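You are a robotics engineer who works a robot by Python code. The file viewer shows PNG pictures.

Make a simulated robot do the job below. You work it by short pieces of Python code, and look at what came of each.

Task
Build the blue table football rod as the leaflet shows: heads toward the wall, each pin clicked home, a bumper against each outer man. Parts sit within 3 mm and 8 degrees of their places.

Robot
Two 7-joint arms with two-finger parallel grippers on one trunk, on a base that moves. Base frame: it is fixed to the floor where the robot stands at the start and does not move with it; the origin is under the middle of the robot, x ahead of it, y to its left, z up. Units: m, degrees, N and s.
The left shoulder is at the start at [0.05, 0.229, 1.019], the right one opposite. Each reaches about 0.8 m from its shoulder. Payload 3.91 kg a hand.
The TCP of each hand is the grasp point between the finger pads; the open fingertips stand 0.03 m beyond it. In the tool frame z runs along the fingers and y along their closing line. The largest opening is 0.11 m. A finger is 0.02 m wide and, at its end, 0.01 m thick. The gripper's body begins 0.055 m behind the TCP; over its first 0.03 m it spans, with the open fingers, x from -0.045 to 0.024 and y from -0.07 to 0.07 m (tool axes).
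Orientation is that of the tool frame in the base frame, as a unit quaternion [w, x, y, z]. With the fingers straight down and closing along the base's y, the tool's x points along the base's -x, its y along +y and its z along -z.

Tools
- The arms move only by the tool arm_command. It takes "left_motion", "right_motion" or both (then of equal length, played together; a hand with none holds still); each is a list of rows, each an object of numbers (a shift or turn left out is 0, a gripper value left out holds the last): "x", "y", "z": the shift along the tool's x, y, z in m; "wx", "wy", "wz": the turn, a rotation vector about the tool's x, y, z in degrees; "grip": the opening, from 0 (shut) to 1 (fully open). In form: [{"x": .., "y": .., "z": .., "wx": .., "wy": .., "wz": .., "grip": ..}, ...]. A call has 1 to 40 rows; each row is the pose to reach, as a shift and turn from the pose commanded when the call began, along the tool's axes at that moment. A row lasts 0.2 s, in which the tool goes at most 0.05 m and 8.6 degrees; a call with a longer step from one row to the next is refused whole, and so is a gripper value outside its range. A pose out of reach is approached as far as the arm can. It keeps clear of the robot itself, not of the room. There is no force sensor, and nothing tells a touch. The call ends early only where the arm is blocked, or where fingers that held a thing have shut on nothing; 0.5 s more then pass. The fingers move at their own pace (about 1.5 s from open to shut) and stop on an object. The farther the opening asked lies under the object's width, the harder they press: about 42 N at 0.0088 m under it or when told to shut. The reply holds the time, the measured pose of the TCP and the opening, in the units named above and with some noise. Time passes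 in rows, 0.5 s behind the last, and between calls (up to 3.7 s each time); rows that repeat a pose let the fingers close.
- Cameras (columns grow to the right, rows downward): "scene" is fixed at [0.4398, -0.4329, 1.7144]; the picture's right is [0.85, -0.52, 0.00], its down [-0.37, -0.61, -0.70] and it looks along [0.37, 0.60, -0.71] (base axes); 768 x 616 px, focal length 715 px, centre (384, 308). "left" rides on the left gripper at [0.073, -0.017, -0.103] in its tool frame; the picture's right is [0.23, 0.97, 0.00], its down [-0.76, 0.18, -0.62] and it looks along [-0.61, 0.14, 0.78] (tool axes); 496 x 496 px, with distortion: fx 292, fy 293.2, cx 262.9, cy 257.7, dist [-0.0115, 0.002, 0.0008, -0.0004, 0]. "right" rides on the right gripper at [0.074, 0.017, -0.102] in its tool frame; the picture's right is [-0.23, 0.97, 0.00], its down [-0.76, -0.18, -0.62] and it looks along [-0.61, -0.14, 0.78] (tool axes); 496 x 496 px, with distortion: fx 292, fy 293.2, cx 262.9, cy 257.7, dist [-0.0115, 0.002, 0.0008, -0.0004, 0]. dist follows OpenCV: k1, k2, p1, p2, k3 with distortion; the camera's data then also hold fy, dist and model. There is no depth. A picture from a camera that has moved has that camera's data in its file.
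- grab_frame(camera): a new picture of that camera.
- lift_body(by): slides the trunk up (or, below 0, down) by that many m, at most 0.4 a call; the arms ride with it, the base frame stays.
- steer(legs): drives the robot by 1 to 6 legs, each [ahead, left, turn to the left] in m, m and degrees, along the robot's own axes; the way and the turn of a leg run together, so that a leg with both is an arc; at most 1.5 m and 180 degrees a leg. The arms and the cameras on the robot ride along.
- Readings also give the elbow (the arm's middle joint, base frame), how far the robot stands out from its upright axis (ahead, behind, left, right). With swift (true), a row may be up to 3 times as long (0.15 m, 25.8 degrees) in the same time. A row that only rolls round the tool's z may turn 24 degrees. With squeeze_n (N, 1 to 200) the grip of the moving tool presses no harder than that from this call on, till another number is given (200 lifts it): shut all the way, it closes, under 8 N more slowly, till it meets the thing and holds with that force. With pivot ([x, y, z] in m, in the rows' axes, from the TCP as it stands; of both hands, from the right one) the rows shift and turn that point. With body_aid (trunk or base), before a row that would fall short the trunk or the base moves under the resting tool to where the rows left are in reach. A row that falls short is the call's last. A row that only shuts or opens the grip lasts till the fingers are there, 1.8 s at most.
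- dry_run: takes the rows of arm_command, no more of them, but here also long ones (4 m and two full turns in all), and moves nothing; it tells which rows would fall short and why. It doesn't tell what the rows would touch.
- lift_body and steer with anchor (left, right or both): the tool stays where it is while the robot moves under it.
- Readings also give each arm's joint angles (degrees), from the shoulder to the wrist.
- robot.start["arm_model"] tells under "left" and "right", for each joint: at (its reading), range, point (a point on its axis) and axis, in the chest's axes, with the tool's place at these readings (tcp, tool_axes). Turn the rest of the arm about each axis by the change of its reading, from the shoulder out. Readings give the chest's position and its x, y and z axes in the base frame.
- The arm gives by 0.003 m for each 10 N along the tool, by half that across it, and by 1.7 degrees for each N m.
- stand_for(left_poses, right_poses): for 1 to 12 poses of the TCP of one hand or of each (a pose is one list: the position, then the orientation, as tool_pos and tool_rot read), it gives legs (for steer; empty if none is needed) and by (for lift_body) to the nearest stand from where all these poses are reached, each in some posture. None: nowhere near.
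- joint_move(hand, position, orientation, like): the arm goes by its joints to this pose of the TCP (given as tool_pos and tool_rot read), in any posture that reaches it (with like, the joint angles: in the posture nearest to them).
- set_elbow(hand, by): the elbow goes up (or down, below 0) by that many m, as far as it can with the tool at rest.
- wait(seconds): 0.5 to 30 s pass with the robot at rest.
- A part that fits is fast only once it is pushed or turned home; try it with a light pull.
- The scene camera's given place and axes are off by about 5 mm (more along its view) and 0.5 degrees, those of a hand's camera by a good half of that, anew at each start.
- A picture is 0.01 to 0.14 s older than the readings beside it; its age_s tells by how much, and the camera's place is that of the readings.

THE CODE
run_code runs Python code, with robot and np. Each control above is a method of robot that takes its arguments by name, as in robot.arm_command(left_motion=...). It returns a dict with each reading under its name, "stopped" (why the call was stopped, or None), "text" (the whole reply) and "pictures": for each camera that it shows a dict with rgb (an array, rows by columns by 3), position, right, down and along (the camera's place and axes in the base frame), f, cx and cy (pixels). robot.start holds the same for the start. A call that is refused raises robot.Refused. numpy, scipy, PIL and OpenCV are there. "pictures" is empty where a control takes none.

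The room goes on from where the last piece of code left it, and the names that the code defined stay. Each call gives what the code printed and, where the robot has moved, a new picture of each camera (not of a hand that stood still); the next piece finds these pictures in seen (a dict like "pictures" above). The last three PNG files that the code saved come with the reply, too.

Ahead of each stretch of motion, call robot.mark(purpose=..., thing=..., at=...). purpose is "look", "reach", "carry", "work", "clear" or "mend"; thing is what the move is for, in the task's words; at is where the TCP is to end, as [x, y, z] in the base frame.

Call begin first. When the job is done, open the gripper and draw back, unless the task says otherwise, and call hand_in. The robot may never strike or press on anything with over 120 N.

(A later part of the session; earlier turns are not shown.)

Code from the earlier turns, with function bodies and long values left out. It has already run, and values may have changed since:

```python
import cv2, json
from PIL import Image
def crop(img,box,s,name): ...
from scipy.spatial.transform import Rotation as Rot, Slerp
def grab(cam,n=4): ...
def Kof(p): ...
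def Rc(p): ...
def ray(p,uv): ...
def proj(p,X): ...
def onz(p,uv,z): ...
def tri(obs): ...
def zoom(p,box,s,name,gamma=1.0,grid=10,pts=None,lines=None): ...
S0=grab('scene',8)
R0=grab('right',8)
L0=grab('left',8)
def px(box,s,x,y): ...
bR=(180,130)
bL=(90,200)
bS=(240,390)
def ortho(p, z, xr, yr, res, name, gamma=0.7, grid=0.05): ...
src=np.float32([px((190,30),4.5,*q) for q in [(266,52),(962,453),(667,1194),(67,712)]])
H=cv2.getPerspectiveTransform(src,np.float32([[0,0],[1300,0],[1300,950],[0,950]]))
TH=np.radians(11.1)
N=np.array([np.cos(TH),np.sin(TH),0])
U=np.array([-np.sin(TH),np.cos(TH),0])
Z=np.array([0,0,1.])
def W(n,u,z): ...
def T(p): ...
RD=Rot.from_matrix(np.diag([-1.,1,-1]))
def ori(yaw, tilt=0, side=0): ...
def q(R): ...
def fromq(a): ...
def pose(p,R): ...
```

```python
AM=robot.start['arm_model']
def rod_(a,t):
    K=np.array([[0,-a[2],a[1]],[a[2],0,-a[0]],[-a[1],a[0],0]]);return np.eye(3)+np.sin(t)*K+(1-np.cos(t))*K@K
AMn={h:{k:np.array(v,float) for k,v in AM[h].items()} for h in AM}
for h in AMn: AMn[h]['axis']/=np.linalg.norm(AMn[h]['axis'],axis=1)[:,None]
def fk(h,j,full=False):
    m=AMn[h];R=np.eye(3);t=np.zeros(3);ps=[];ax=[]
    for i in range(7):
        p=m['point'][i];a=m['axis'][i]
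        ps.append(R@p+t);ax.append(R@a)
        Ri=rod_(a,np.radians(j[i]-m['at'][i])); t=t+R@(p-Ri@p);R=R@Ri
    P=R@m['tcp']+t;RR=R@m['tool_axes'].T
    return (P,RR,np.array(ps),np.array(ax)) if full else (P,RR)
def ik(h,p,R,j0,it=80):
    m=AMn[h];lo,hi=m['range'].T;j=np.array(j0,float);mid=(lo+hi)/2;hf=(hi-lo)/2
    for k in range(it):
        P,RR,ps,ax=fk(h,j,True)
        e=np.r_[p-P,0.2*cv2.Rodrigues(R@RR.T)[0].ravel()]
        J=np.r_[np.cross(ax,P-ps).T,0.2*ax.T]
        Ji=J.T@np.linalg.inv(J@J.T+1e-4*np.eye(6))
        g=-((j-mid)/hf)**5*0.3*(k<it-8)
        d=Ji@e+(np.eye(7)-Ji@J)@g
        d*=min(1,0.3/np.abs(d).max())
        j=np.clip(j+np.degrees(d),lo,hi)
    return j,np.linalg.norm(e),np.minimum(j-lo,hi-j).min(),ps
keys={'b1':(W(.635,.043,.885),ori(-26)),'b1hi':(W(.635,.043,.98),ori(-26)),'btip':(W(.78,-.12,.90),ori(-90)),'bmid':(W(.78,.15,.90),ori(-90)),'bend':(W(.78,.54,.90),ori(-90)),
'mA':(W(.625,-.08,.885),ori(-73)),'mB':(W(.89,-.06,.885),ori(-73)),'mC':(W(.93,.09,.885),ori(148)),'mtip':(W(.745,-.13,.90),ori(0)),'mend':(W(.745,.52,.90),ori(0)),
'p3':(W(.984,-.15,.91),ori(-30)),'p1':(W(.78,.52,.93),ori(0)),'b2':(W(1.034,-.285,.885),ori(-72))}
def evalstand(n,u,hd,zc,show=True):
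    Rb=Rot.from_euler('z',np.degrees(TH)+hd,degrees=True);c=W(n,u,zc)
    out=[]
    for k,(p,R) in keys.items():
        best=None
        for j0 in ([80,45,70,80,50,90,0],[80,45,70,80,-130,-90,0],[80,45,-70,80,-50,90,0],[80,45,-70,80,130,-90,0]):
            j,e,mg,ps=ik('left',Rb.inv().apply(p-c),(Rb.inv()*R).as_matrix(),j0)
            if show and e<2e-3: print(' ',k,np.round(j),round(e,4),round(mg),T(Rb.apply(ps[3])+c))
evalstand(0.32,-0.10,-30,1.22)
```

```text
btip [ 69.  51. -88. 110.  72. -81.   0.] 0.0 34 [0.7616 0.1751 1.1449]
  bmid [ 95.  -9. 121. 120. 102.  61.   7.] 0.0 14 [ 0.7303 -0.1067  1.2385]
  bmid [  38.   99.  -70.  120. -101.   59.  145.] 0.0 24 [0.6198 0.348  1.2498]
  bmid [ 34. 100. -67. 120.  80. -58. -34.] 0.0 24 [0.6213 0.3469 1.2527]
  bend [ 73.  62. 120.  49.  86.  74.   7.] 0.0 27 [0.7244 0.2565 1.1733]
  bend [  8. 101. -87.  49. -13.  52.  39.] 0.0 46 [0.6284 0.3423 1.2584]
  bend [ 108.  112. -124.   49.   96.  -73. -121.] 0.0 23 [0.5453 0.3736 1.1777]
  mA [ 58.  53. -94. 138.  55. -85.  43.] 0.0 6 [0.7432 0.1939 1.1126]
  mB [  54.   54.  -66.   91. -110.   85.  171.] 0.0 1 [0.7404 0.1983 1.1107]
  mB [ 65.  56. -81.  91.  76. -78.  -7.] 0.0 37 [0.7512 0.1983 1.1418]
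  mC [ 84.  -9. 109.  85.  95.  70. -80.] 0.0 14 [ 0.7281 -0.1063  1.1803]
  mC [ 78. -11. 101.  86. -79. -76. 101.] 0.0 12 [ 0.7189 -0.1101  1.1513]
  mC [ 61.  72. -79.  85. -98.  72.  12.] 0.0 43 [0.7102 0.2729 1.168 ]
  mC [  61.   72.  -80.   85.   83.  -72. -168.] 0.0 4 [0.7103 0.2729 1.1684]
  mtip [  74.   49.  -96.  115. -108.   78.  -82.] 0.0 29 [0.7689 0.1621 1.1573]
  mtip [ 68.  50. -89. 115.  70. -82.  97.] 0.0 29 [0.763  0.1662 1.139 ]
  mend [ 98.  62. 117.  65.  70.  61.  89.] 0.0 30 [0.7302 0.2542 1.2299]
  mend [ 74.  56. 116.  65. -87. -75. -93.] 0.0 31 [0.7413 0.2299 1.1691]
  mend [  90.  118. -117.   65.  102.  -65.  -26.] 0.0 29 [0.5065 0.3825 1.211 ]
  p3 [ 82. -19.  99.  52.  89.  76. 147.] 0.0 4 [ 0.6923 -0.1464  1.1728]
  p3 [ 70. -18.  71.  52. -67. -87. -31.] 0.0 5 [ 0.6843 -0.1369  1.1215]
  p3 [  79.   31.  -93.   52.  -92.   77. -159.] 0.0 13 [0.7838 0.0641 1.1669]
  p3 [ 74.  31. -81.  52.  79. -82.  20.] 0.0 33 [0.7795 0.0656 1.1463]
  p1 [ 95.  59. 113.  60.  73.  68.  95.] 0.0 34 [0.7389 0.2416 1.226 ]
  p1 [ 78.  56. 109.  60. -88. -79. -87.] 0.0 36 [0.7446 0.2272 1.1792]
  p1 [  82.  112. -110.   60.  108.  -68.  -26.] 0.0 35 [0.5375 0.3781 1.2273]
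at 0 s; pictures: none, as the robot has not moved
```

```python
for n in [0.85,0.9,0.93,0.96,1.0,1.04]:
  for u in [-0.1,0.2]:
    try:
        r=robot.stand_for(left_poses=[pose(W(n,u+.23,.95),ori(0))],right_poses=[pose(W(n,u-.23,.95),ori(0))])
        l=r.get('legs'); print(n,u,l,r.get('by'), T([l[0][0],l[0][1],0]) if l else None)
    except robot.Refused as e: print(n,e)
```

```text
0.85 -0.1 [[0.375, 0.075, 0.0]] 0.1 [0.3824 0.0014 0.    ]
0.85 0.2 [[0.375, 0.075, 0.0], [0.0, 0.0, 15.0]] 0.0 [0.3824 0.0014 0.    ]
0.9 -0.1 [[0.375, 0.075, 0.0], [0.0, 0.0, 15.0]] 0.1 [0.3824 0.0014 0.    ]
0.9 0.2 [[0.375, 0.15, 0.0], [0.0, 0.0, 15.0]] 0.1 [0.3969 0.075  0.    ]
0.93 -0.1 [[0.375, 0.075, 0.0], [0.0, 0.0, 15.0]] 0.1 [0.3824 0.0014 0.    ]
0.93 0.2 [[0.375, 0.15, 0.0], [0.0, 0.0, 15.0]] 0.1 [0.3969 0.075  0.    ]
0.96 -0.1 [[0.375, 0.075, 0.0], [0.0, 0.0, 15.0]] 0.1 [0.3824 0.0014 0.    ]
0.96 0.2 [[0.375, 0.15, 0.0], [0.0, 0.0, 15.0]] 0.1 [0.3969 0.075  0.    ]
1.0 -0.1 None None None
1.0 0.2 None None None
1.04 -0.1 None None None
1.04 0.2 None None None
at 0 s; pictures: scene
```

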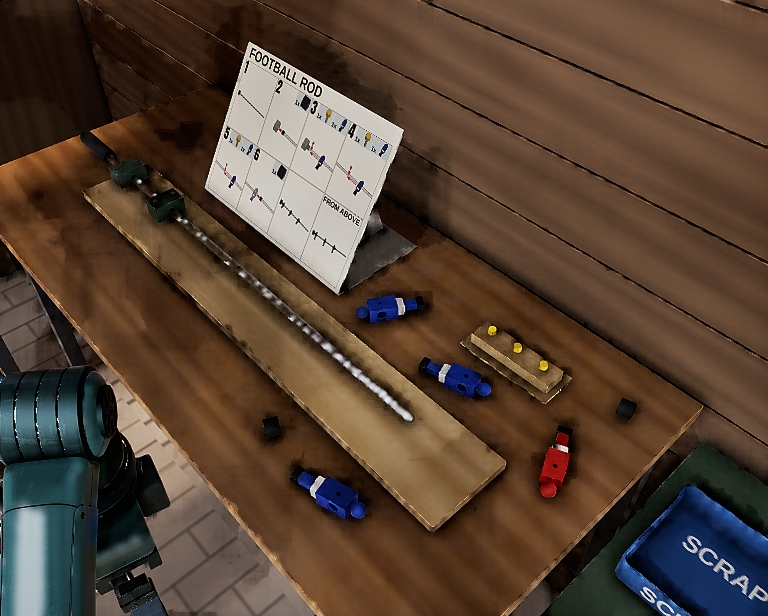

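```python
keys={'b1':(W(.635,.043,.885),ori(-26)),'b1hi':(W(.635,.043,.96),ori(-26)),'btip':(W(.78,-.12,.90),ori(-90)),'bmid':(W(.78,.15,.90),ori(-90)),'bend':(W(.78,.54,.90),ori(-90)),
'mA':(W(.625,-.08,.885),ori(-73)),'mB':(W(.89,-.06,.885),ori(-73)),'mC':(W(.93,.09,.885),ori(148)),'mtip':(W(.745,-.13,.90),ori(0)),'mend':(W(.745,.52,.90),ori(0)),
'pa':(W(.984,-.05,.91),ori(-30)),'pc':(W(.984,-.15,.91),ori(-30)),'p1':(W(.78,.52,.93),ori(0)),'b2':(W(1.034,-.285,.885),ori(-72))}
def evalstand(n,u,hd,zc):
    print('stand',n,u,hd,zc)
    Rb=Rot.from_euler('z',np.degrees(TH)+hd,degrees=True);c=W(n,u,zc)
    for k,(p,R) in keys.items():
        j,e,mg,ps=ik('right',Rb.inv().apply(p-c),(Rb.inv()*R).as_matrix(),[80,30,-80,80,-60,90,-40])
        print(' ',k,np.round(j),round(e,4),round(mg),T(Rb.apply(ps[3])+c))
evalstand(0.36,0.28,20,1.2)
evalstand(0.34,0.26,30,1.2)
```

```text
stand 0.36 0.28 20 1.2
  b1 [  23.   99.  -69.  144. -128.   61.  -72.] 0.0463 0 [ 0.585  -0.2105  1.2326]
  b1hi [  36.  115.  -62.  144. -104.   63.  -82.] 0.1054 0 [ 0.529  -0.2095  1.2984]
  btip [ 33. 107. -68. 112. -88.  54. -63.] 0.0 32 [ 0.5559 -0.2129  1.2676]
  bmid [  68.   67.  -88.  124. -107.   80.  -12.] 0.0 20 [ 0.702  -0.1345  1.148 ]
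  bend [ 80.  -9. -98.  57. -95.  80.  -3.] 0.0 14 [0.7429 0.247  1.1462]
  mA [  27.  122.  -88.  140. -118.   34.  -53.] 0.0 4 [ 0.5171 -0.1988  1.3292]
  mB [ 53.  83. -72.  94. -96.  72. -76.] 0.0 43 [ 0.6357 -0.1883  1.1712]
code6:24: RuntimeWarning: divide by zero encountered in scalar divide
  d*=min(1,0.3/np.abs(d).max())
  mC [ 71.  62. -87.  89. -99.  76.  80.] 0.0 39 [ 0.7212 -0.1135  1.1483]
  mtip [  32.  113.  -73.  117.  -88.   47. -154.] 0.0 18 [ 0.5376 -0.21    1.2923]
  mend [  81.   -4. -100.   71.  -95.   79.  -84.] 0.0 19 [0.7562 0.2259 1.1511]
  pa [  73.   68.  -84.   69.  -92.   78. -129.] 0.0 37 [ 0.7029 -0.1365  1.1621]
  pc [  70.   71.  -81.   55.  -90.   78. -146.] 0.0 26 [ 0.6898 -0.1487  1.1618]
  p1 [ 85.  -4. -99.  66. -91.  80. -90.] 0.0 19 [0.7598 0.2245 1.1711]
  b2 [  72.   53.  -74.    2.  -92.   77. -141.] 0.0573 0 [ 0.7215 -0.1115  1.1428]
stand 0.34 0.26 30 1.2
  b1 [  25.  108.  -79.  144. -133.   52.  -63.] 0.0634 0 [ 0.6229 -0.1883  1.2723]
  b1hi [  42.  128.  -75.  144. -105.   56.  -83.] 0.1288 0 [ 0.5286 -0.1928  1.3321]
  btip [ 30. 118. -77. 114. -81.  42. -65.] 0.0 29 [ 0.5883 -0.1889  1.3111]
  bmid [  58.   78.  -79.  127. -108.   78.  -10.] 0.0 17 [ 0.7116 -0.1347  1.1582]
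  bend [ 81.   2. -98.  61. -94.  79.  -0.] 0.0 25 [0.7597 0.2462 1.1506]
  mA [  31.  128. -101.  140. -124.   28.  -47.] 0.0 4 [ 0.5455 -0.1834  1.3459]
  mB [ 39.  95. -66.  96. -89.  62. -75.] 0.0 48 [ 0.6527 -0.1822  1.2134]
  mC [ 64.  74. -80.  93. -98.  75.  82.] 0.0 40 [ 0.7278 -0.1174  1.1556]
  mtip [  38.  122.  -87.  118.  -85.   41. -155.] 0.0 17 [ 0.5577 -0.1952  1.3159]
  mend [  82.    6. -100.   74.  -95.   78.  -81.] 0.0 29 [0.7709 0.2276 1.155 ]
  pa [  62.   80.  -75.   73.  -91.   76. -128.] 0.0 39 [ 0.7065 -0.1415  1.1705]
  pc [  55.   83.  -70.   59.  -86.   75. -145.] 0.0 27 [ 0.6928 -0.1537  1.1746]
  p1 [ 86.   7. -99.  70. -91.  80. -87.] 0.0 30 [0.7751 0.2243 1.1741]
  b2 [  54.   69.  -44.   20. -107.   82. -134.] 0.0556 18 [ 0.7609 -0.0709  1.1506]
at 0 s; pictures: none, as the robot has not moved
```

```python
print('left leg',T(onz(L0,(455,121),0)),'right leg',T(onz(L0,(146,107),0)),T(onz(R0,(250,129),0)))
print('table left end',T(onz(S0,(0,166),0.85)),T(onz(S0,(208,87),0.85)))
print('floor seen',T(onz(L0,(495,0),0)),T(onz(L0,(495,190),0)),T(onz(S0,(0,277),0)))
keys={k:keys[k] for k in ['b1','b1hi','btip','bmid','bend','mA','mtip','mend']}
evalstand(0.28,0.38,10,1.17)
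evalstand(0.28,0.38,10,1.10)
```

```text
left leg [0.5846 0.9518 0.    ] right leg [ 0.5807 -0.2966  0.    ] [ 0.5939 -0.3092  0.    ]
table left end [0.6094 0.9756 0.85  ] [1.1172 0.9666 0.85  ]
floor seen [ 0.2124  0.9199 -0.    ] [0.8753 1.2773 0.    ] [0.5958 1.7605 0.    ]
stand 0.28 0.38 10 1.17
  b1 [  41.   95.  -63.  127. -101.   70. -109.] 0.0 17 [ 0.4241 -0.1423  1.1824]
  b1hi [  45.  100.  -53.  130.  -90.   79. -111.] 0.0 14 [ 0.4056 -0.1434  1.2047]
  btip [ 65.  81. -76.  76. -91.  79. -85.] 0.0 36 [ 0.4847 -0.1241  1.146 ]
  bmid [ 79.  61. -91. 101. -97.  81. -39.] 0.0 34 [ 0.5764 -0.0659  1.1385]
  bend [ 84.  -6. -97.  53. -91.  81. -20.] 0.0 17 [0.6592 0.2685 1.136 ]
  mA [ 35. 109. -67. 114. -87.  56. -89.] 0.0 30 [ 0.3818 -0.1388  1.2417]
  mtip [  55.   88.  -69.   83.  -90.   77. -172.] 0.0102 0 [ 0.4523 -0.1359  1.1582]
  mend [  86.    0.  -99.   69.  -91.   80. -101.] 0.0 23 [0.6703 0.2338 1.1434]
stand 0.28 0.38 10 1.1
  b1 [  45.   99.  -54.  130.  -91.   79. -111.] 0.0 14 [ 0.4065 -0.1434  1.1334]
  b1hi [  38.  103.  -34.  130.  -78.   88. -113.] 0.0 14 [ 0.3972 -0.1406  1.1584]
  btip [ 78.  83. -78.  78. -91.  90. -85.] 0.0 25 [ 0.4795 -0.127   1.092 ]
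  bmid [ 92.  62. -94. 103. -90.  87. -39.] 0.0 28 [ 0.5749 -0.0694  1.1035]
  bend [ 93.  -5. -98.  56. -83.  85. -19.] 0.0 18 [0.6624 0.2643 1.1139]
  mA [ 40. 115. -61. 117. -80.  66. -92.] 0.0 27 [ 0.3537 -0.1328  1.1932]
  mtip [  64.   90.  -66.   85.  -90.   88. -172.] 0.0091 0 [ 0.4446 -0.1381  1.0984]
  mend [  95.    1.  -99.   71.  -82.   83. -100.] 0.0 24 [0.6713 0.2305 1.1236]
at 0 s; pictures: none, as the robot has not moved
```

```python
ps=[robot.grab_frame(camera='right')['pictures']['right'] for i in range(6)]
print(np.array([np.r_[p['position'],p['along']] for p in ps]))
robot.mark(purpose='reach',thing='first bumper',at=[float(a) for a in W(.635,.043,.885)])
tgt=W(0.28,0.375,0); th=21.
v=Rot.from_euler('z',-th/2,degrees=True).apply(tgt)/np.sinc(np.radians(th)/2/np.pi)
r=robot.steer(legs=[[float(v[0]),float(v[1]),th]]); print(r['text']); last=r
```

```text
[[ 0.3343 -0.0646  1.2484  0.6063 -0.1412 -0.7826]
 [ 0.3343 -0.0646  1.2484  0.6063 -0.1412 -0.7826]
 [ 0.3343 -0.0646  1.2484  0.6063 -0.1412 -0.7826]
 [ 0.3343 -0.0646  1.2484  0.6063 -0.1412 -0.7826]
 [ 0.3343 -0.0646  1.2484  0.6063 -0.1412 -0.7826]
 [ 0.3343 -0.0646  1.2484  0.6063 -0.1412 -0.7826]]
clock: 4.0
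left_tool_pos: [0.4411, 0.7633, 1.1673]
left_tool_rot: [0.001, -0.185, 0.983, 0.001]
left_finger_gap: 0.1101
left_joint angles: [-11.9, 143.4, 46.5, 92.6, 145.3, -104.2, 39.0]
left_elbow: [0.1664, 0.8389, 1.268]
right_tool_pos: [0.6124, 0.4931, 1.1462]
right_tool_rot: [0.0, -0.185, 0.983, 0.0]
right_finger_gap: 0.1099
right_joint angles: [126.8, 20.7, -82.7, 77.5, -57.9, 115.2, -113.5]
right_elbow: [0.5828, 0.2277, 1.2014]
trunk travel left (down, up): [-0.239, 0.264]
robot x, y, heading: [0.2022, 0.4231, 21.4]
stands out: [0.453, 0.295, 0.477, 0.386]
chest position: [0.2027, 0.4221, 1.0195]
chest axes: [[0.9318, 0.363, 0.0001], [-0.363, 0.9318, 0.0002], [0.0, -0.0002, 1.0]]
at 4 s; pictures: scene, right, left
```

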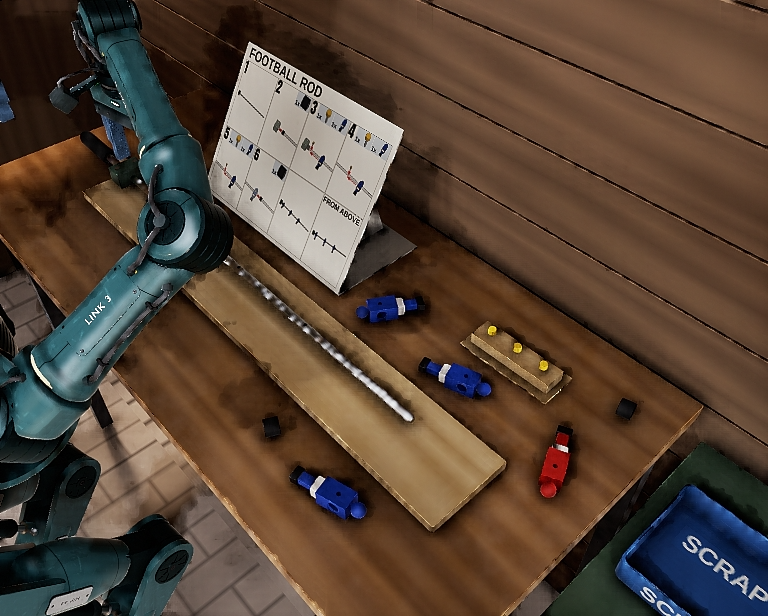

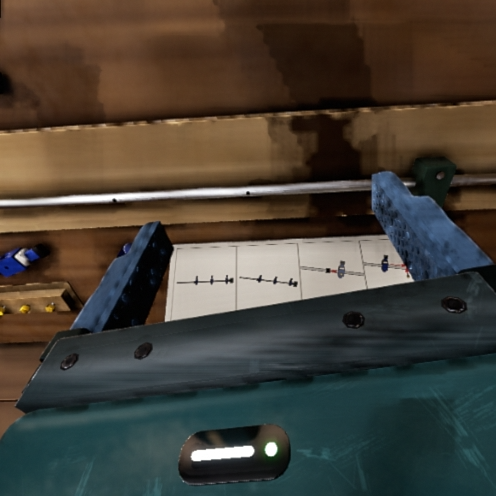

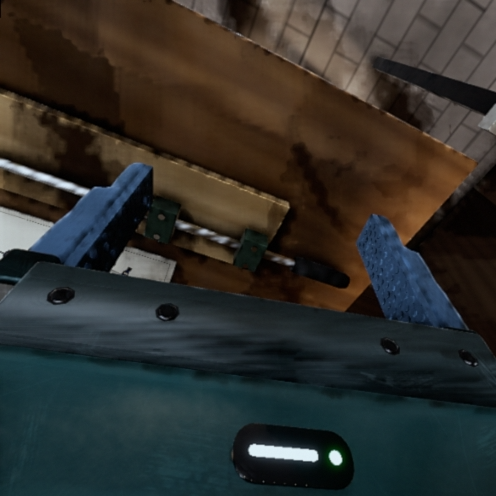

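```python
R1=grab('right',8);L1=grab('left',8);R1['r']=last;L1['r']=last;R0['r']=robot.start;L0['r']=robot.start
zoom(R1,(160,225,420,325),5,'a.png',1.0,20)
zoom(R1,(380,130,496,230),10,'b.png',0.6)
zoom(L1,(130,180,310,300),7,'c.png',0.6)
```

```text
at 4 s; pictures: a.png, b.png, c.png
```

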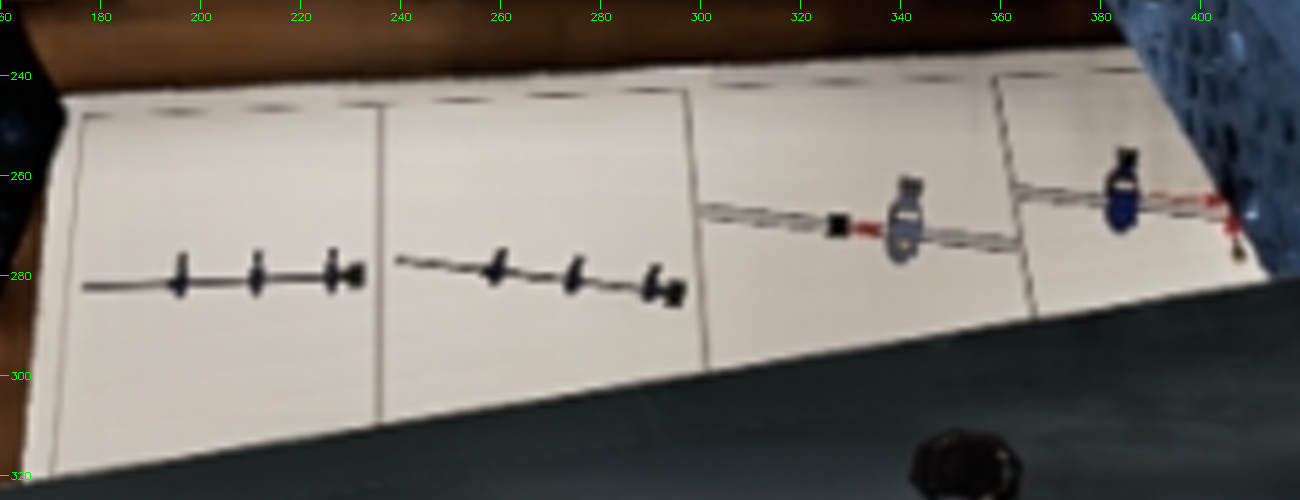

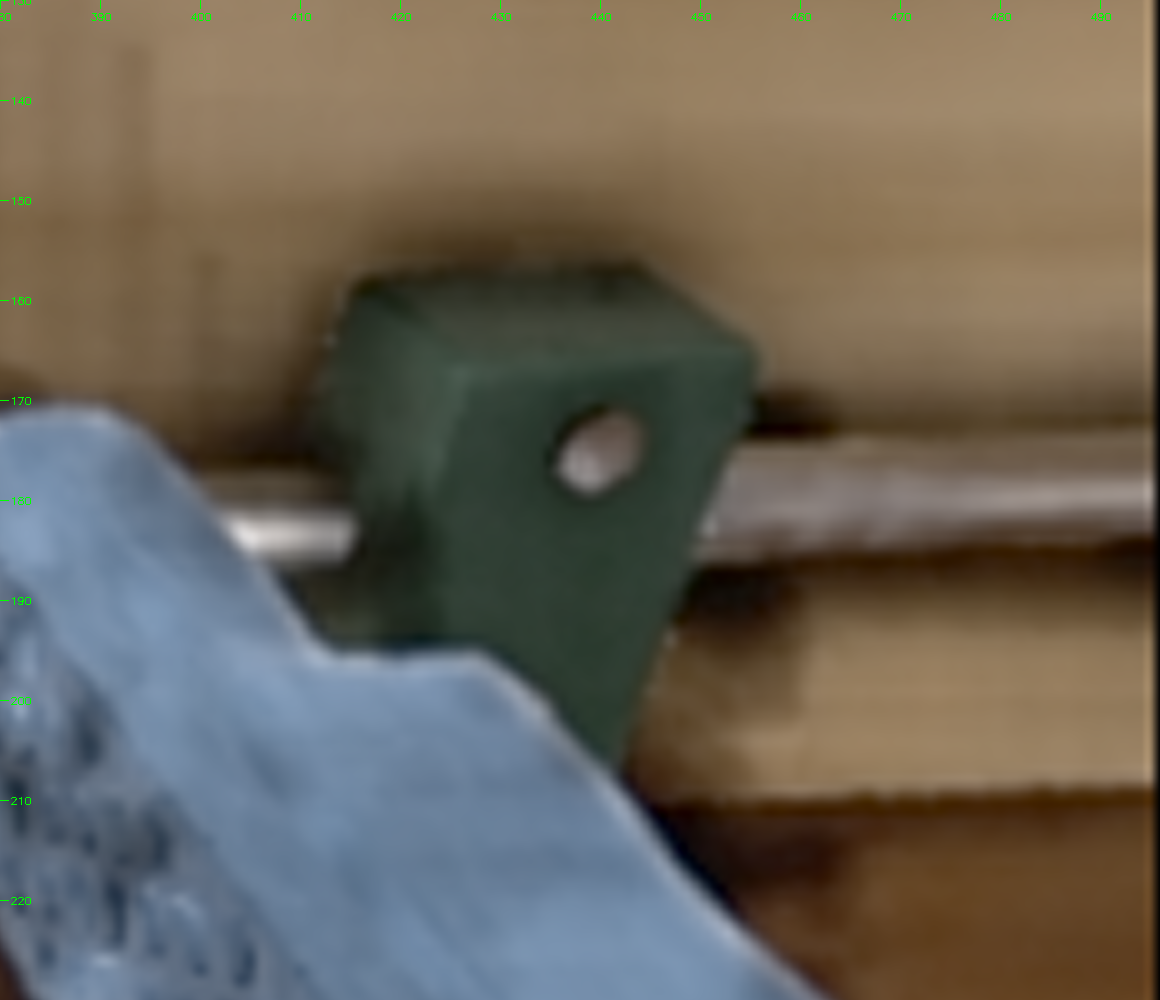

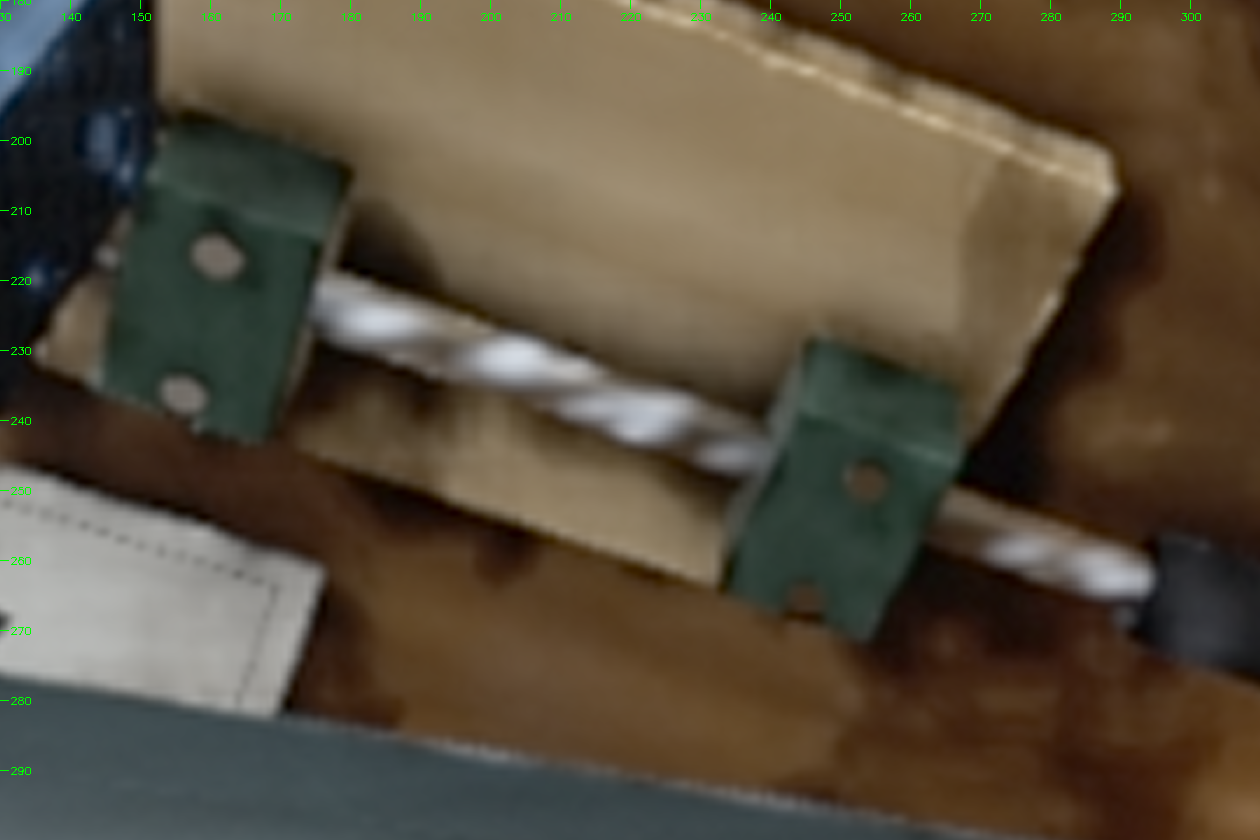

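```python
zoom(R1,(100,175,270,220),8,'a.png',0.8)
zoom(R1,(0,235,100,335),10,'b.png',0.7)
zoom(S0,(75,140,200,235),10,'c.png',0.55)
```

```text
at 4 s; pictures: a.png, b.png, c.png
```

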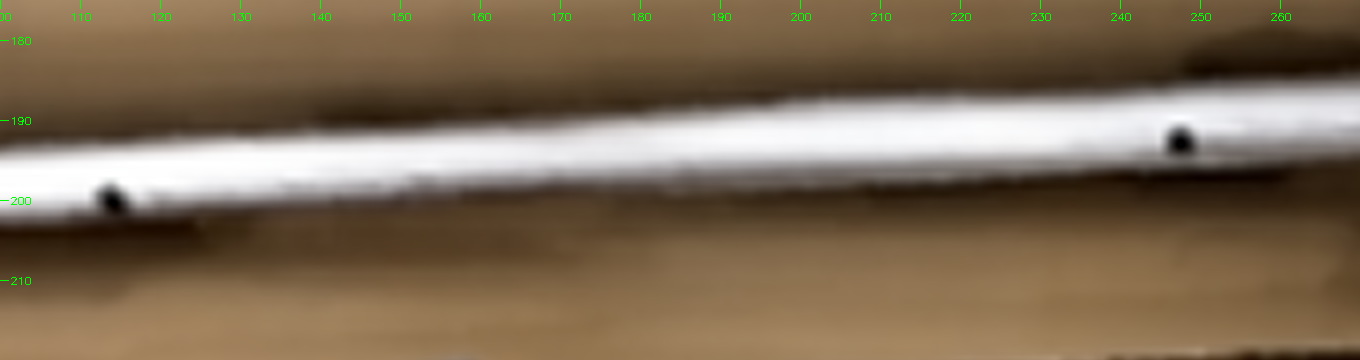

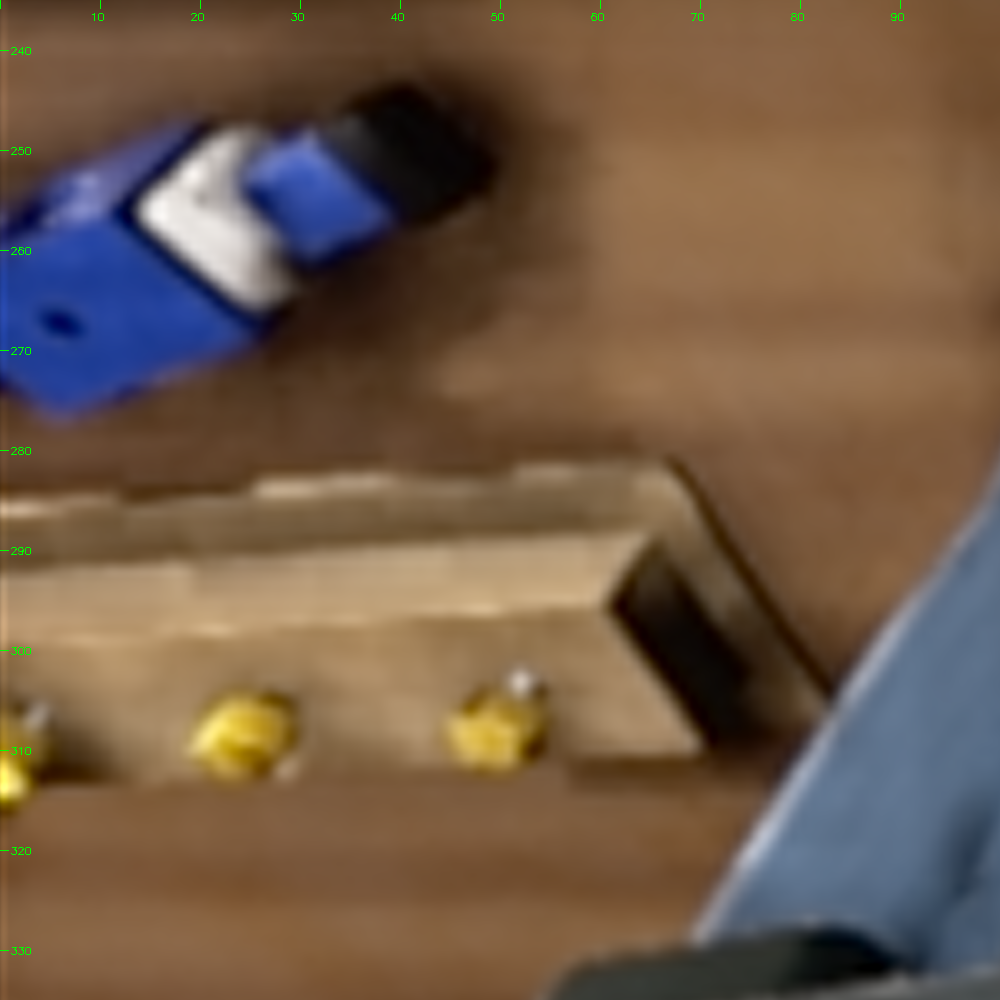

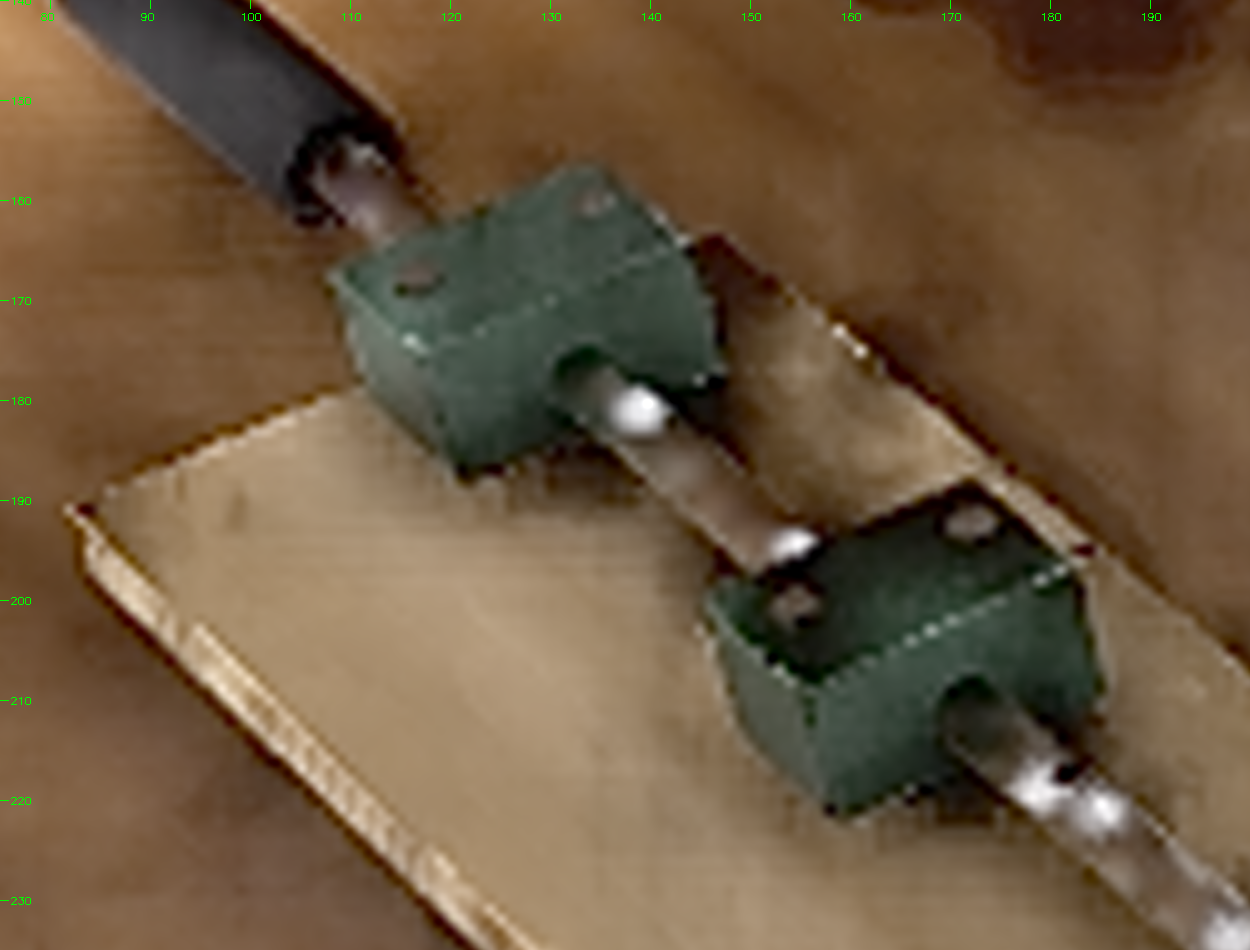

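```python
r=robot.lift_body(by=0.14); last=r; print(r['text'])
R2=grab('right',8);L2=grab('left',8);R2['r']=last;L2['r']=last
def meas(h='right'): return np.array(last[h+'_tool_pos']),fromq(last[h+'_tool_rot'])
CMD={'right':meas('right'),'left':meas('left')}
def plan(p0,R0_,wps,rad=0.04,w=40.,acc=0.5,wacc=120.):
    # wps: (pos,rot,speed) ; rounded corners, smooth speed
    P=[np.array(p0)]+[np.array(a[0]) for a in wps];Rs=[R0_]+[a[1] for a in wps];V=[a[2] for a in wps]
    n=len(wps);L=[max(np.linalg.norm(P[i+1]-P[i]),1e-6) for i in range(n)]
    sl=Slerp(np.arange(n+1),Rot.concatenate(Rs))
    s=np.linspace(0,n,200*n+1);pos=np.array([np.interp(s,np.arange(n+1),[p[k] for p in P]) for k in range(3)]).T
    for i in range(1,n):
        rr=wps[i-1][3] if len(wps[i-1])>3 else rad
        d=min(rr,L[i-1]/2,L[i]/2)
        if d<1e-5: continue
        a=d/L[i-1];b=d/L[i];A=P[i]+(P[i-1]-P[i])*a;B=P[i]+(P[i+1]-P[i])*b
        m=(s>i-a)&(s<i+b);t=np.interp(s[m],[i-a,i,i+b],[0,.5,1])[:,None]
        pos[m]=(1-t)**2*A+2*t*(1-t)*P[i]+t*t*B
    rs=sl(s);dp=np.linalg.norm(np.diff(pos,axis=0),axis=1);da=np.degrees((rs[:-1].inv()*rs[1:]).magnitude())
    ds=np.maximum(np.maximum(dp,da*acc/wacc),1e-9);vs=np.array(V)[np.minimum(s[:-1].astype(int),n-1)]
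    vm=ds/np.maximum(np.maximum(dp/vs,da/w),1e-9);v=np.r_[0,np.minimum(vm[:-1],vm[1:]),0]
    for i in range(len(ds)): v[i+1]=min(v[i+1],np.sqrt(v[i]**2+2*acc*ds[i]))
    for i in range(len(ds)-1,-1,-1): v[i]=min(v[i],np.sqrt(v[i+1]**2+2*acc*ds[i]))
    t=np.r_[0,np.cumsum(2*ds/(v[:-1]+v[1:]))];k=max(1,int(np.ceil(t[-1]/0.2)))
    sk=np.interp(np.arange(1,k+1)/k*t[-1],t,s)
    return [(np.array([np.interp(x,s,pos[:,c]) for c in range(3)]),sl(min(x,n))) for x in sk]
def torows(p0,R0_,poses,grips=None):
    rows=[]
    for i,(p,R) in enumerate(poses):
        d=R0_.inv().apply(p-p0);wv=(R0_.inv()*R).as_rotvec(degrees=True)
        row=dict(zip(['x','y','z','wx','wy','wz'],[float(a) for a in np.r_[d,wv]]))
        if grips is not None and grips[i] is not None: row['grip']=float(grips[i])
        rows.append(row)
    return rows
def rel(R):
    M=R.as_matrix();yaw=np.degrees(np.arctan2(-M[1,0],-M[0,0])-TH);return round((yaw+180)%360-180,2),np.round(np.degrees(T(M[:,2])[:2]),2)
LOG=[]
def status(h='right'):
    p,R=meas(h);pc,Rc_=CMD[h]
    print('t',last['clock'],'stopped',last['stopped'],'| tcp',T(p),rel(R),'meas-cmd mm',np.round(T(p-pc)*1e3,1),'deg',np.round(T((R*Rc_.inv()).as_rotvec(degrees=True)),2),'gap',last[h+'_finger_gap'],'\n  j',last[h+'_joint angles'],'chest',last['chest position'])
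def go(wps,grip=None,h='right',dry=False,rad=0.04,w=40.,tail=None,**kw):
    global last
    p0,R0_=CMD[h];poses=plan(p0,R0_,wps,rad,w) if wps else []
    grips=[grip]*len(poses)
    if tail is not None:
        poses.append(poses[-1] if poses else (p0,R0_));grips.append(tail)
    rows=torows(p0,R0_,poses,grips);print(len(rows),'rows')
    if dry: print(robot.dry_run(**{h+'_motion':rows})['text']);return
    r=robot.arm_command(**{h+'_motion':rows},**kw);last=r;CMD[h]=poses[-1];LOG.append((h,CMD[h],meas(h)))
    if r['stopped']: print(r['text']); CMD[h]=meas(h)
    status(h);return r
FR={'S0':S0,'R0':R0,'R1':R1,'R2':R2,'L0':L0,'L1':L1,'L2':L2}
def shot(name,n=6):
    p=grab({'R':'right','L':'left','S':'scene'}[name[0]],n);p['r']=last;p['cmd']=CMD['right'];FR[name]=p;globals()[name]=p;return p
status()
go([(W(.635,.04,1.05),ori(-26),0.22)],grip=0.5,dry=True)
```

```text
clock: 6.2
left_tool_pos: [0.4409, 0.7648, 1.3083]
left_tool_rot: [0.0, -0.185, 0.983, 0.0]
left_finger_gap: 0.1101
left_joint angles: [-11.9, 143.4, 46.6, 92.6, 145.3, -104.2, 39.1]
left_elbow: [0.1651, 0.8401, 1.4087]
right_tool_pos: [0.6121, 0.4944, 1.286]
right_tool_rot: [0.001, -0.184, 0.983, 0.001]
right_finger_gap: 0.1099
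right_joint angles: [126.8, 20.8, -82.8, 77.7, -57.9, 115.0, -113.5]
right_elbow: [0.5854, 0.2287, 1.339]
trunk travel left (down, up): [-0.379, 0.124]
robot x, y, heading: [0.2022, 0.4233, 21.4]
stands out: [0.454, 0.295, 0.477, 0.386]
chest position: [0.2026, 0.4225, 1.1596]
chest axes: [[0.9317, 0.3631, -0.0001], [-0.3631, 0.9317, 0.0], [0.0001, 0.0, 1.0]]
t 6.2 stopped None | tcp [0.6958 0.3673 1.286 ] (np.float64(10.1), array([0.12, 0.11])) meas-cmd mm [0. 0. 0.] deg [0. 0. 0.] gap 0.1099 
  j [126.8, 20.8, -82.8, 77.7, -57.9, 115.0, -113.5] chest [0.2026, 0.4225, 1.1596]
12 rows
every row is in reach
at 6 s; pictures: scene, right, left
```

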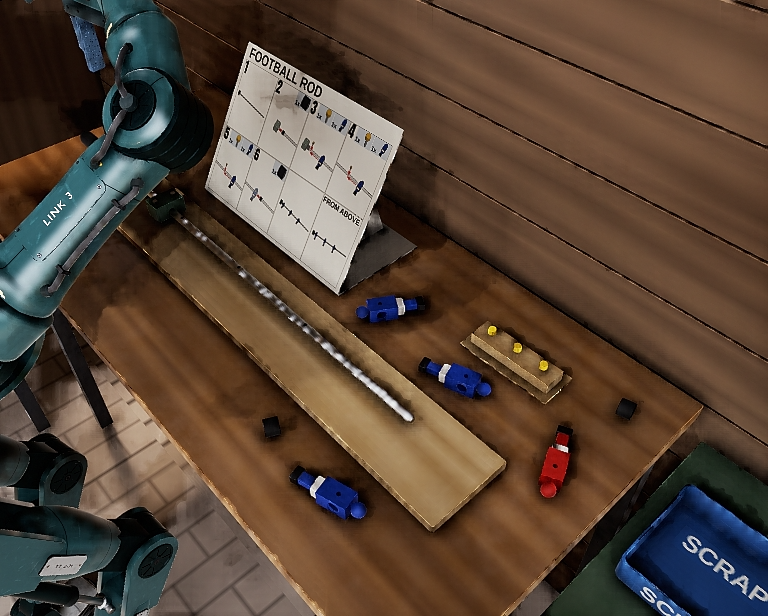

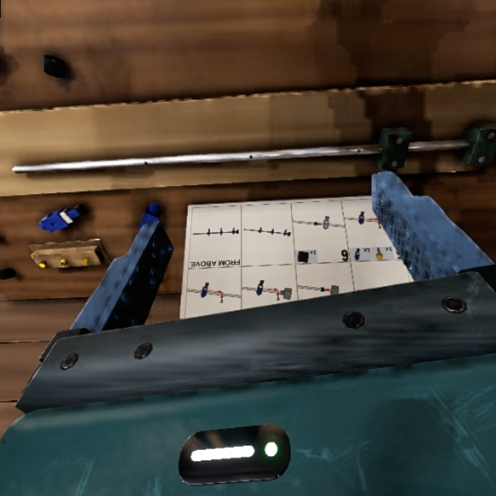

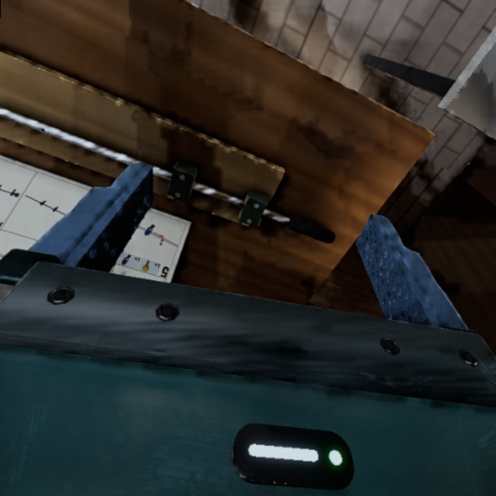

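```python
CMD['right']=(meas()[0],ori(10.15))
def mark(purpose,thing,p): robot.mark(purpose=purpose,thing=thing,at=[float(a) for a in p])
mark('reach','first bumper',W(.635,.043,.885))
go([(W(.635,.04,1.02),ori(-26),0.22)],grip=0.5)
shot('R3')
zoom(R3,(0,0,496,400),2.6,'a.png',0.7,20)
```

```text
12 rows
t 9.1 stopped None | tcp [0.6335 0.0386 1.02  ] (np.float64(-26.03), array([ 0.04, -0.25])) meas-cmd mm [-1.5 -1.4  0. ] deg [-0.25 -0.04 -0.03] gap 0.0553 
  j [123.1, 97.5, -109.6, 129.8, -84.8, 102.9, -110.2] chest [0.2025, 0.4217, 1.1602]
at 9 s; pictures: scene, right, a.png
```

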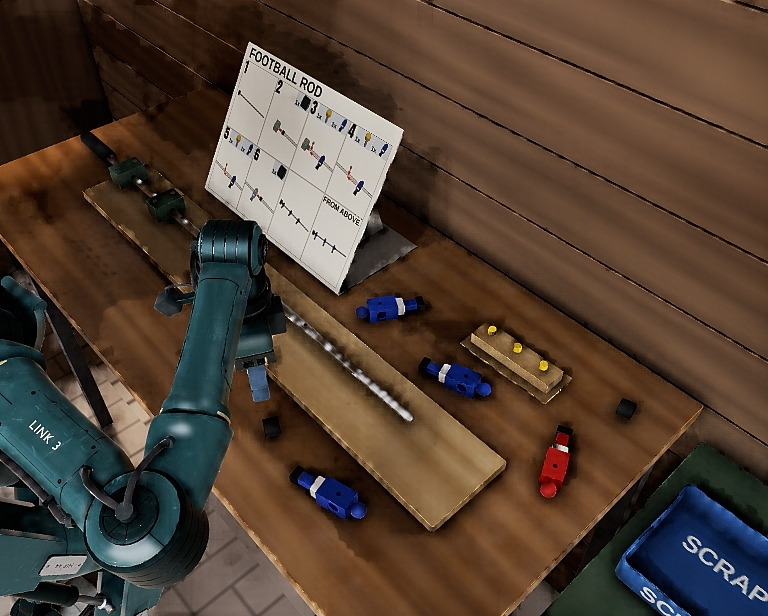

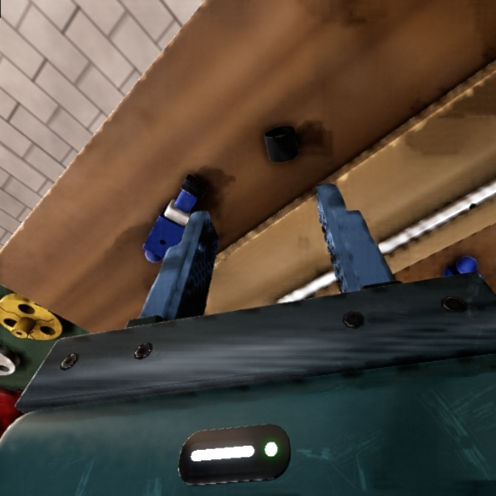

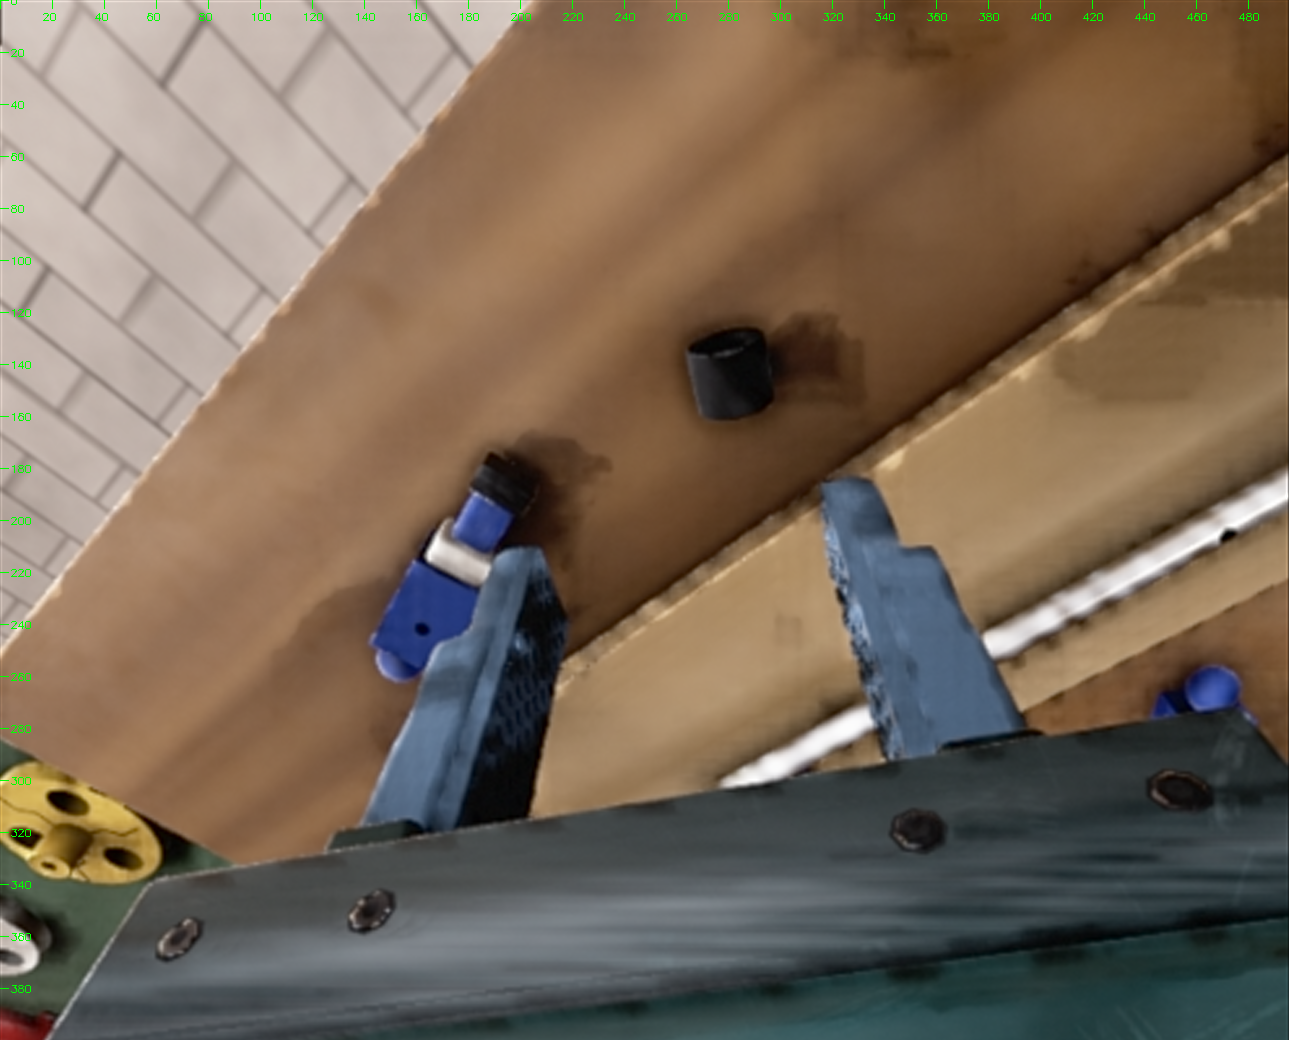

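```python
def blob(p,uv,r=4,ch=None,sign=1):
    img=np.asarray(p['rgb'],float); g=img.mean(2) if ch is None else img[:,:,ch]
    c=np.array(uv,float)
    for it in range(6):
        s=6;n=int(2*r*s)+1
        xs=np.linspace(-r,r,n);X,Y=np.meshgrid(xs,xs)
        pt=sign*cv2.remap(g.astype(np.float32),(X+c[0]).astype(np.float32),(Y+c[1]).astype(np.float32),cv2.INTER_LINEAR)
        rr=np.hypot(X,Y);bg=np.percentile(pt[(rr<r)&(rr>0.8*r)],30);lo=pt[rr<0.6*r].min()
        m=((pt<(bg+lo)/2)&(rr<r)).astype(np.uint8)
        nl,lab=cv2.connectedComponents(m);k=lab.ravel()[np.argmin(np.where(rr<0.6*r,pt,1e9))]
        m=lab==k;c=c+[X[m].mean(),Y[m].mean()]
    return tuple(np.round(c,2))
def montage(items,name,hw=10,s=10,gamma=0.7,cols=6):
    ims=[]
    for f,lab,uv in items:
        x,y=int(round(uv[0])),int(round(uv[1]))
        im=zoom(FR[f],(x-hw,y-hw,x+hw,y+hw),s,None,gamma,5,pts=[uv]);cv2.putText(im,f+' '+lab,(30,im.shape[0]-5),0,0.45,(255,255,0),1);ims.append(im)
    while len(ims)%cols: ims.append(ims[0]*0)
    Image.fromarray(np.vstack([np.hstack(ims[i:i+cols]) for i in range(0,len(ims),cols)])).save(name)
OBS={}
def ob(f,k,uv,r=None,ch=None,sign=1,sig=0.4):
    if r: uv=blob(FR[f],uv,r,ch,sign)
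    OBS[(f,k)]=(np.array(uv,float),sig);return uv
for k,uv in zip(['h1','h2','h3'],[(181.8,217.2),(238.3,266.6),(304.6,324.1)]): ob('S0',k,uv)
ob('R1','h2',(247.6,192.7));ob('R1','h3',(114,199.9));ob('R2','h2',(251,156),2.5);ob('R2','h3',(145,162),2.5);ob('R2','h1',(358,150),2.5);ob('R3','h3',(472.7,206),5)
ob('S0','s1n',(154.5,200.4));ob('R1','s1n',(440,175));ob('L1','s1n',(161.1,216.6));ob('S0','s1f',(172,192.1));ob('L1','s1f',(156.1,236.4))
ob('S0','s2n',(116.7,167.6));ob('L1','s2n',(253.7,248.9));ob('S0','s2f',(134,160.1));ob('L1','s2f',(245,265.5))
ob('R2','s1n',(399,140),5,0,-1);ob('R2','s1f',(395,163),5,0,-1);ob('R2','s2n',(489,135),5,0,-1);ob('R2','s2f',(479,159),5,0,-1)
ob('L2','s1n',(183,176),4,0,-1);ob('L2','s1f',(177,194),4,0,-1);ob('L2','s2n',(256,205),4,0,-1);ob('L2','s2f',(249,221),4,0,-1)
ob('S0','mA',(338,493.3),4,2);ob('R0','mA',(358.7,253.7));ob('R3','mA',(162.4,242),5,2)
ob('S0','mB',(465.6,375.4),4,2);ob('R1','mB',(6,267.3))
ob('S0','hdC',(361.6,311.7));ob('R3','hdC',(466.3,264.7));ob('S0','hdA',px(bS,4.5,532,540));ob('R0','hdA',px(bR,4,639,516))
ob('S0','bc1',px(bS,4.5,865,614),sig=.8);ob('R0','bc1',px(bR,4,503,659),sig=.8)
ob('S0','bc2',(81.5,191),sig=.8);ob('L1','bc2',(289.7,207.7),sig=.8);ob('L2','bc2',(284,172),sig=.8)
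ob('S0','lf1',(204.3,188.2),sig=.8);ob('L1','lf1',(176.7,261.3),sig=.8);ob('L2','lf1',(191,223),sig=.8)
ob('S0','lf2',(338.3,295.6),sig=.8);ob('R2','lf2',(187.5,205.5),sig=.8)
ob('S0','pa',(491.9,330.2));ob('R1','pa',(49.5,308.2));ob('R2','pa',(85,260),6,0,-1);ob('S0','pb',(517.2,347.4));ob('R1','pb',(24.3,308.6));ob('R2','pb',(63,262),6,0,-1)
montage([(f,k,v[0]) for (f,k),v in OBS.items() if f in('R2','L2','R3')],'a.png')
zoom(R3,(250,115,310,170),14,'b.png',0.45,5)
```

```text
at 9 s; pictures: a.png, b.png
```

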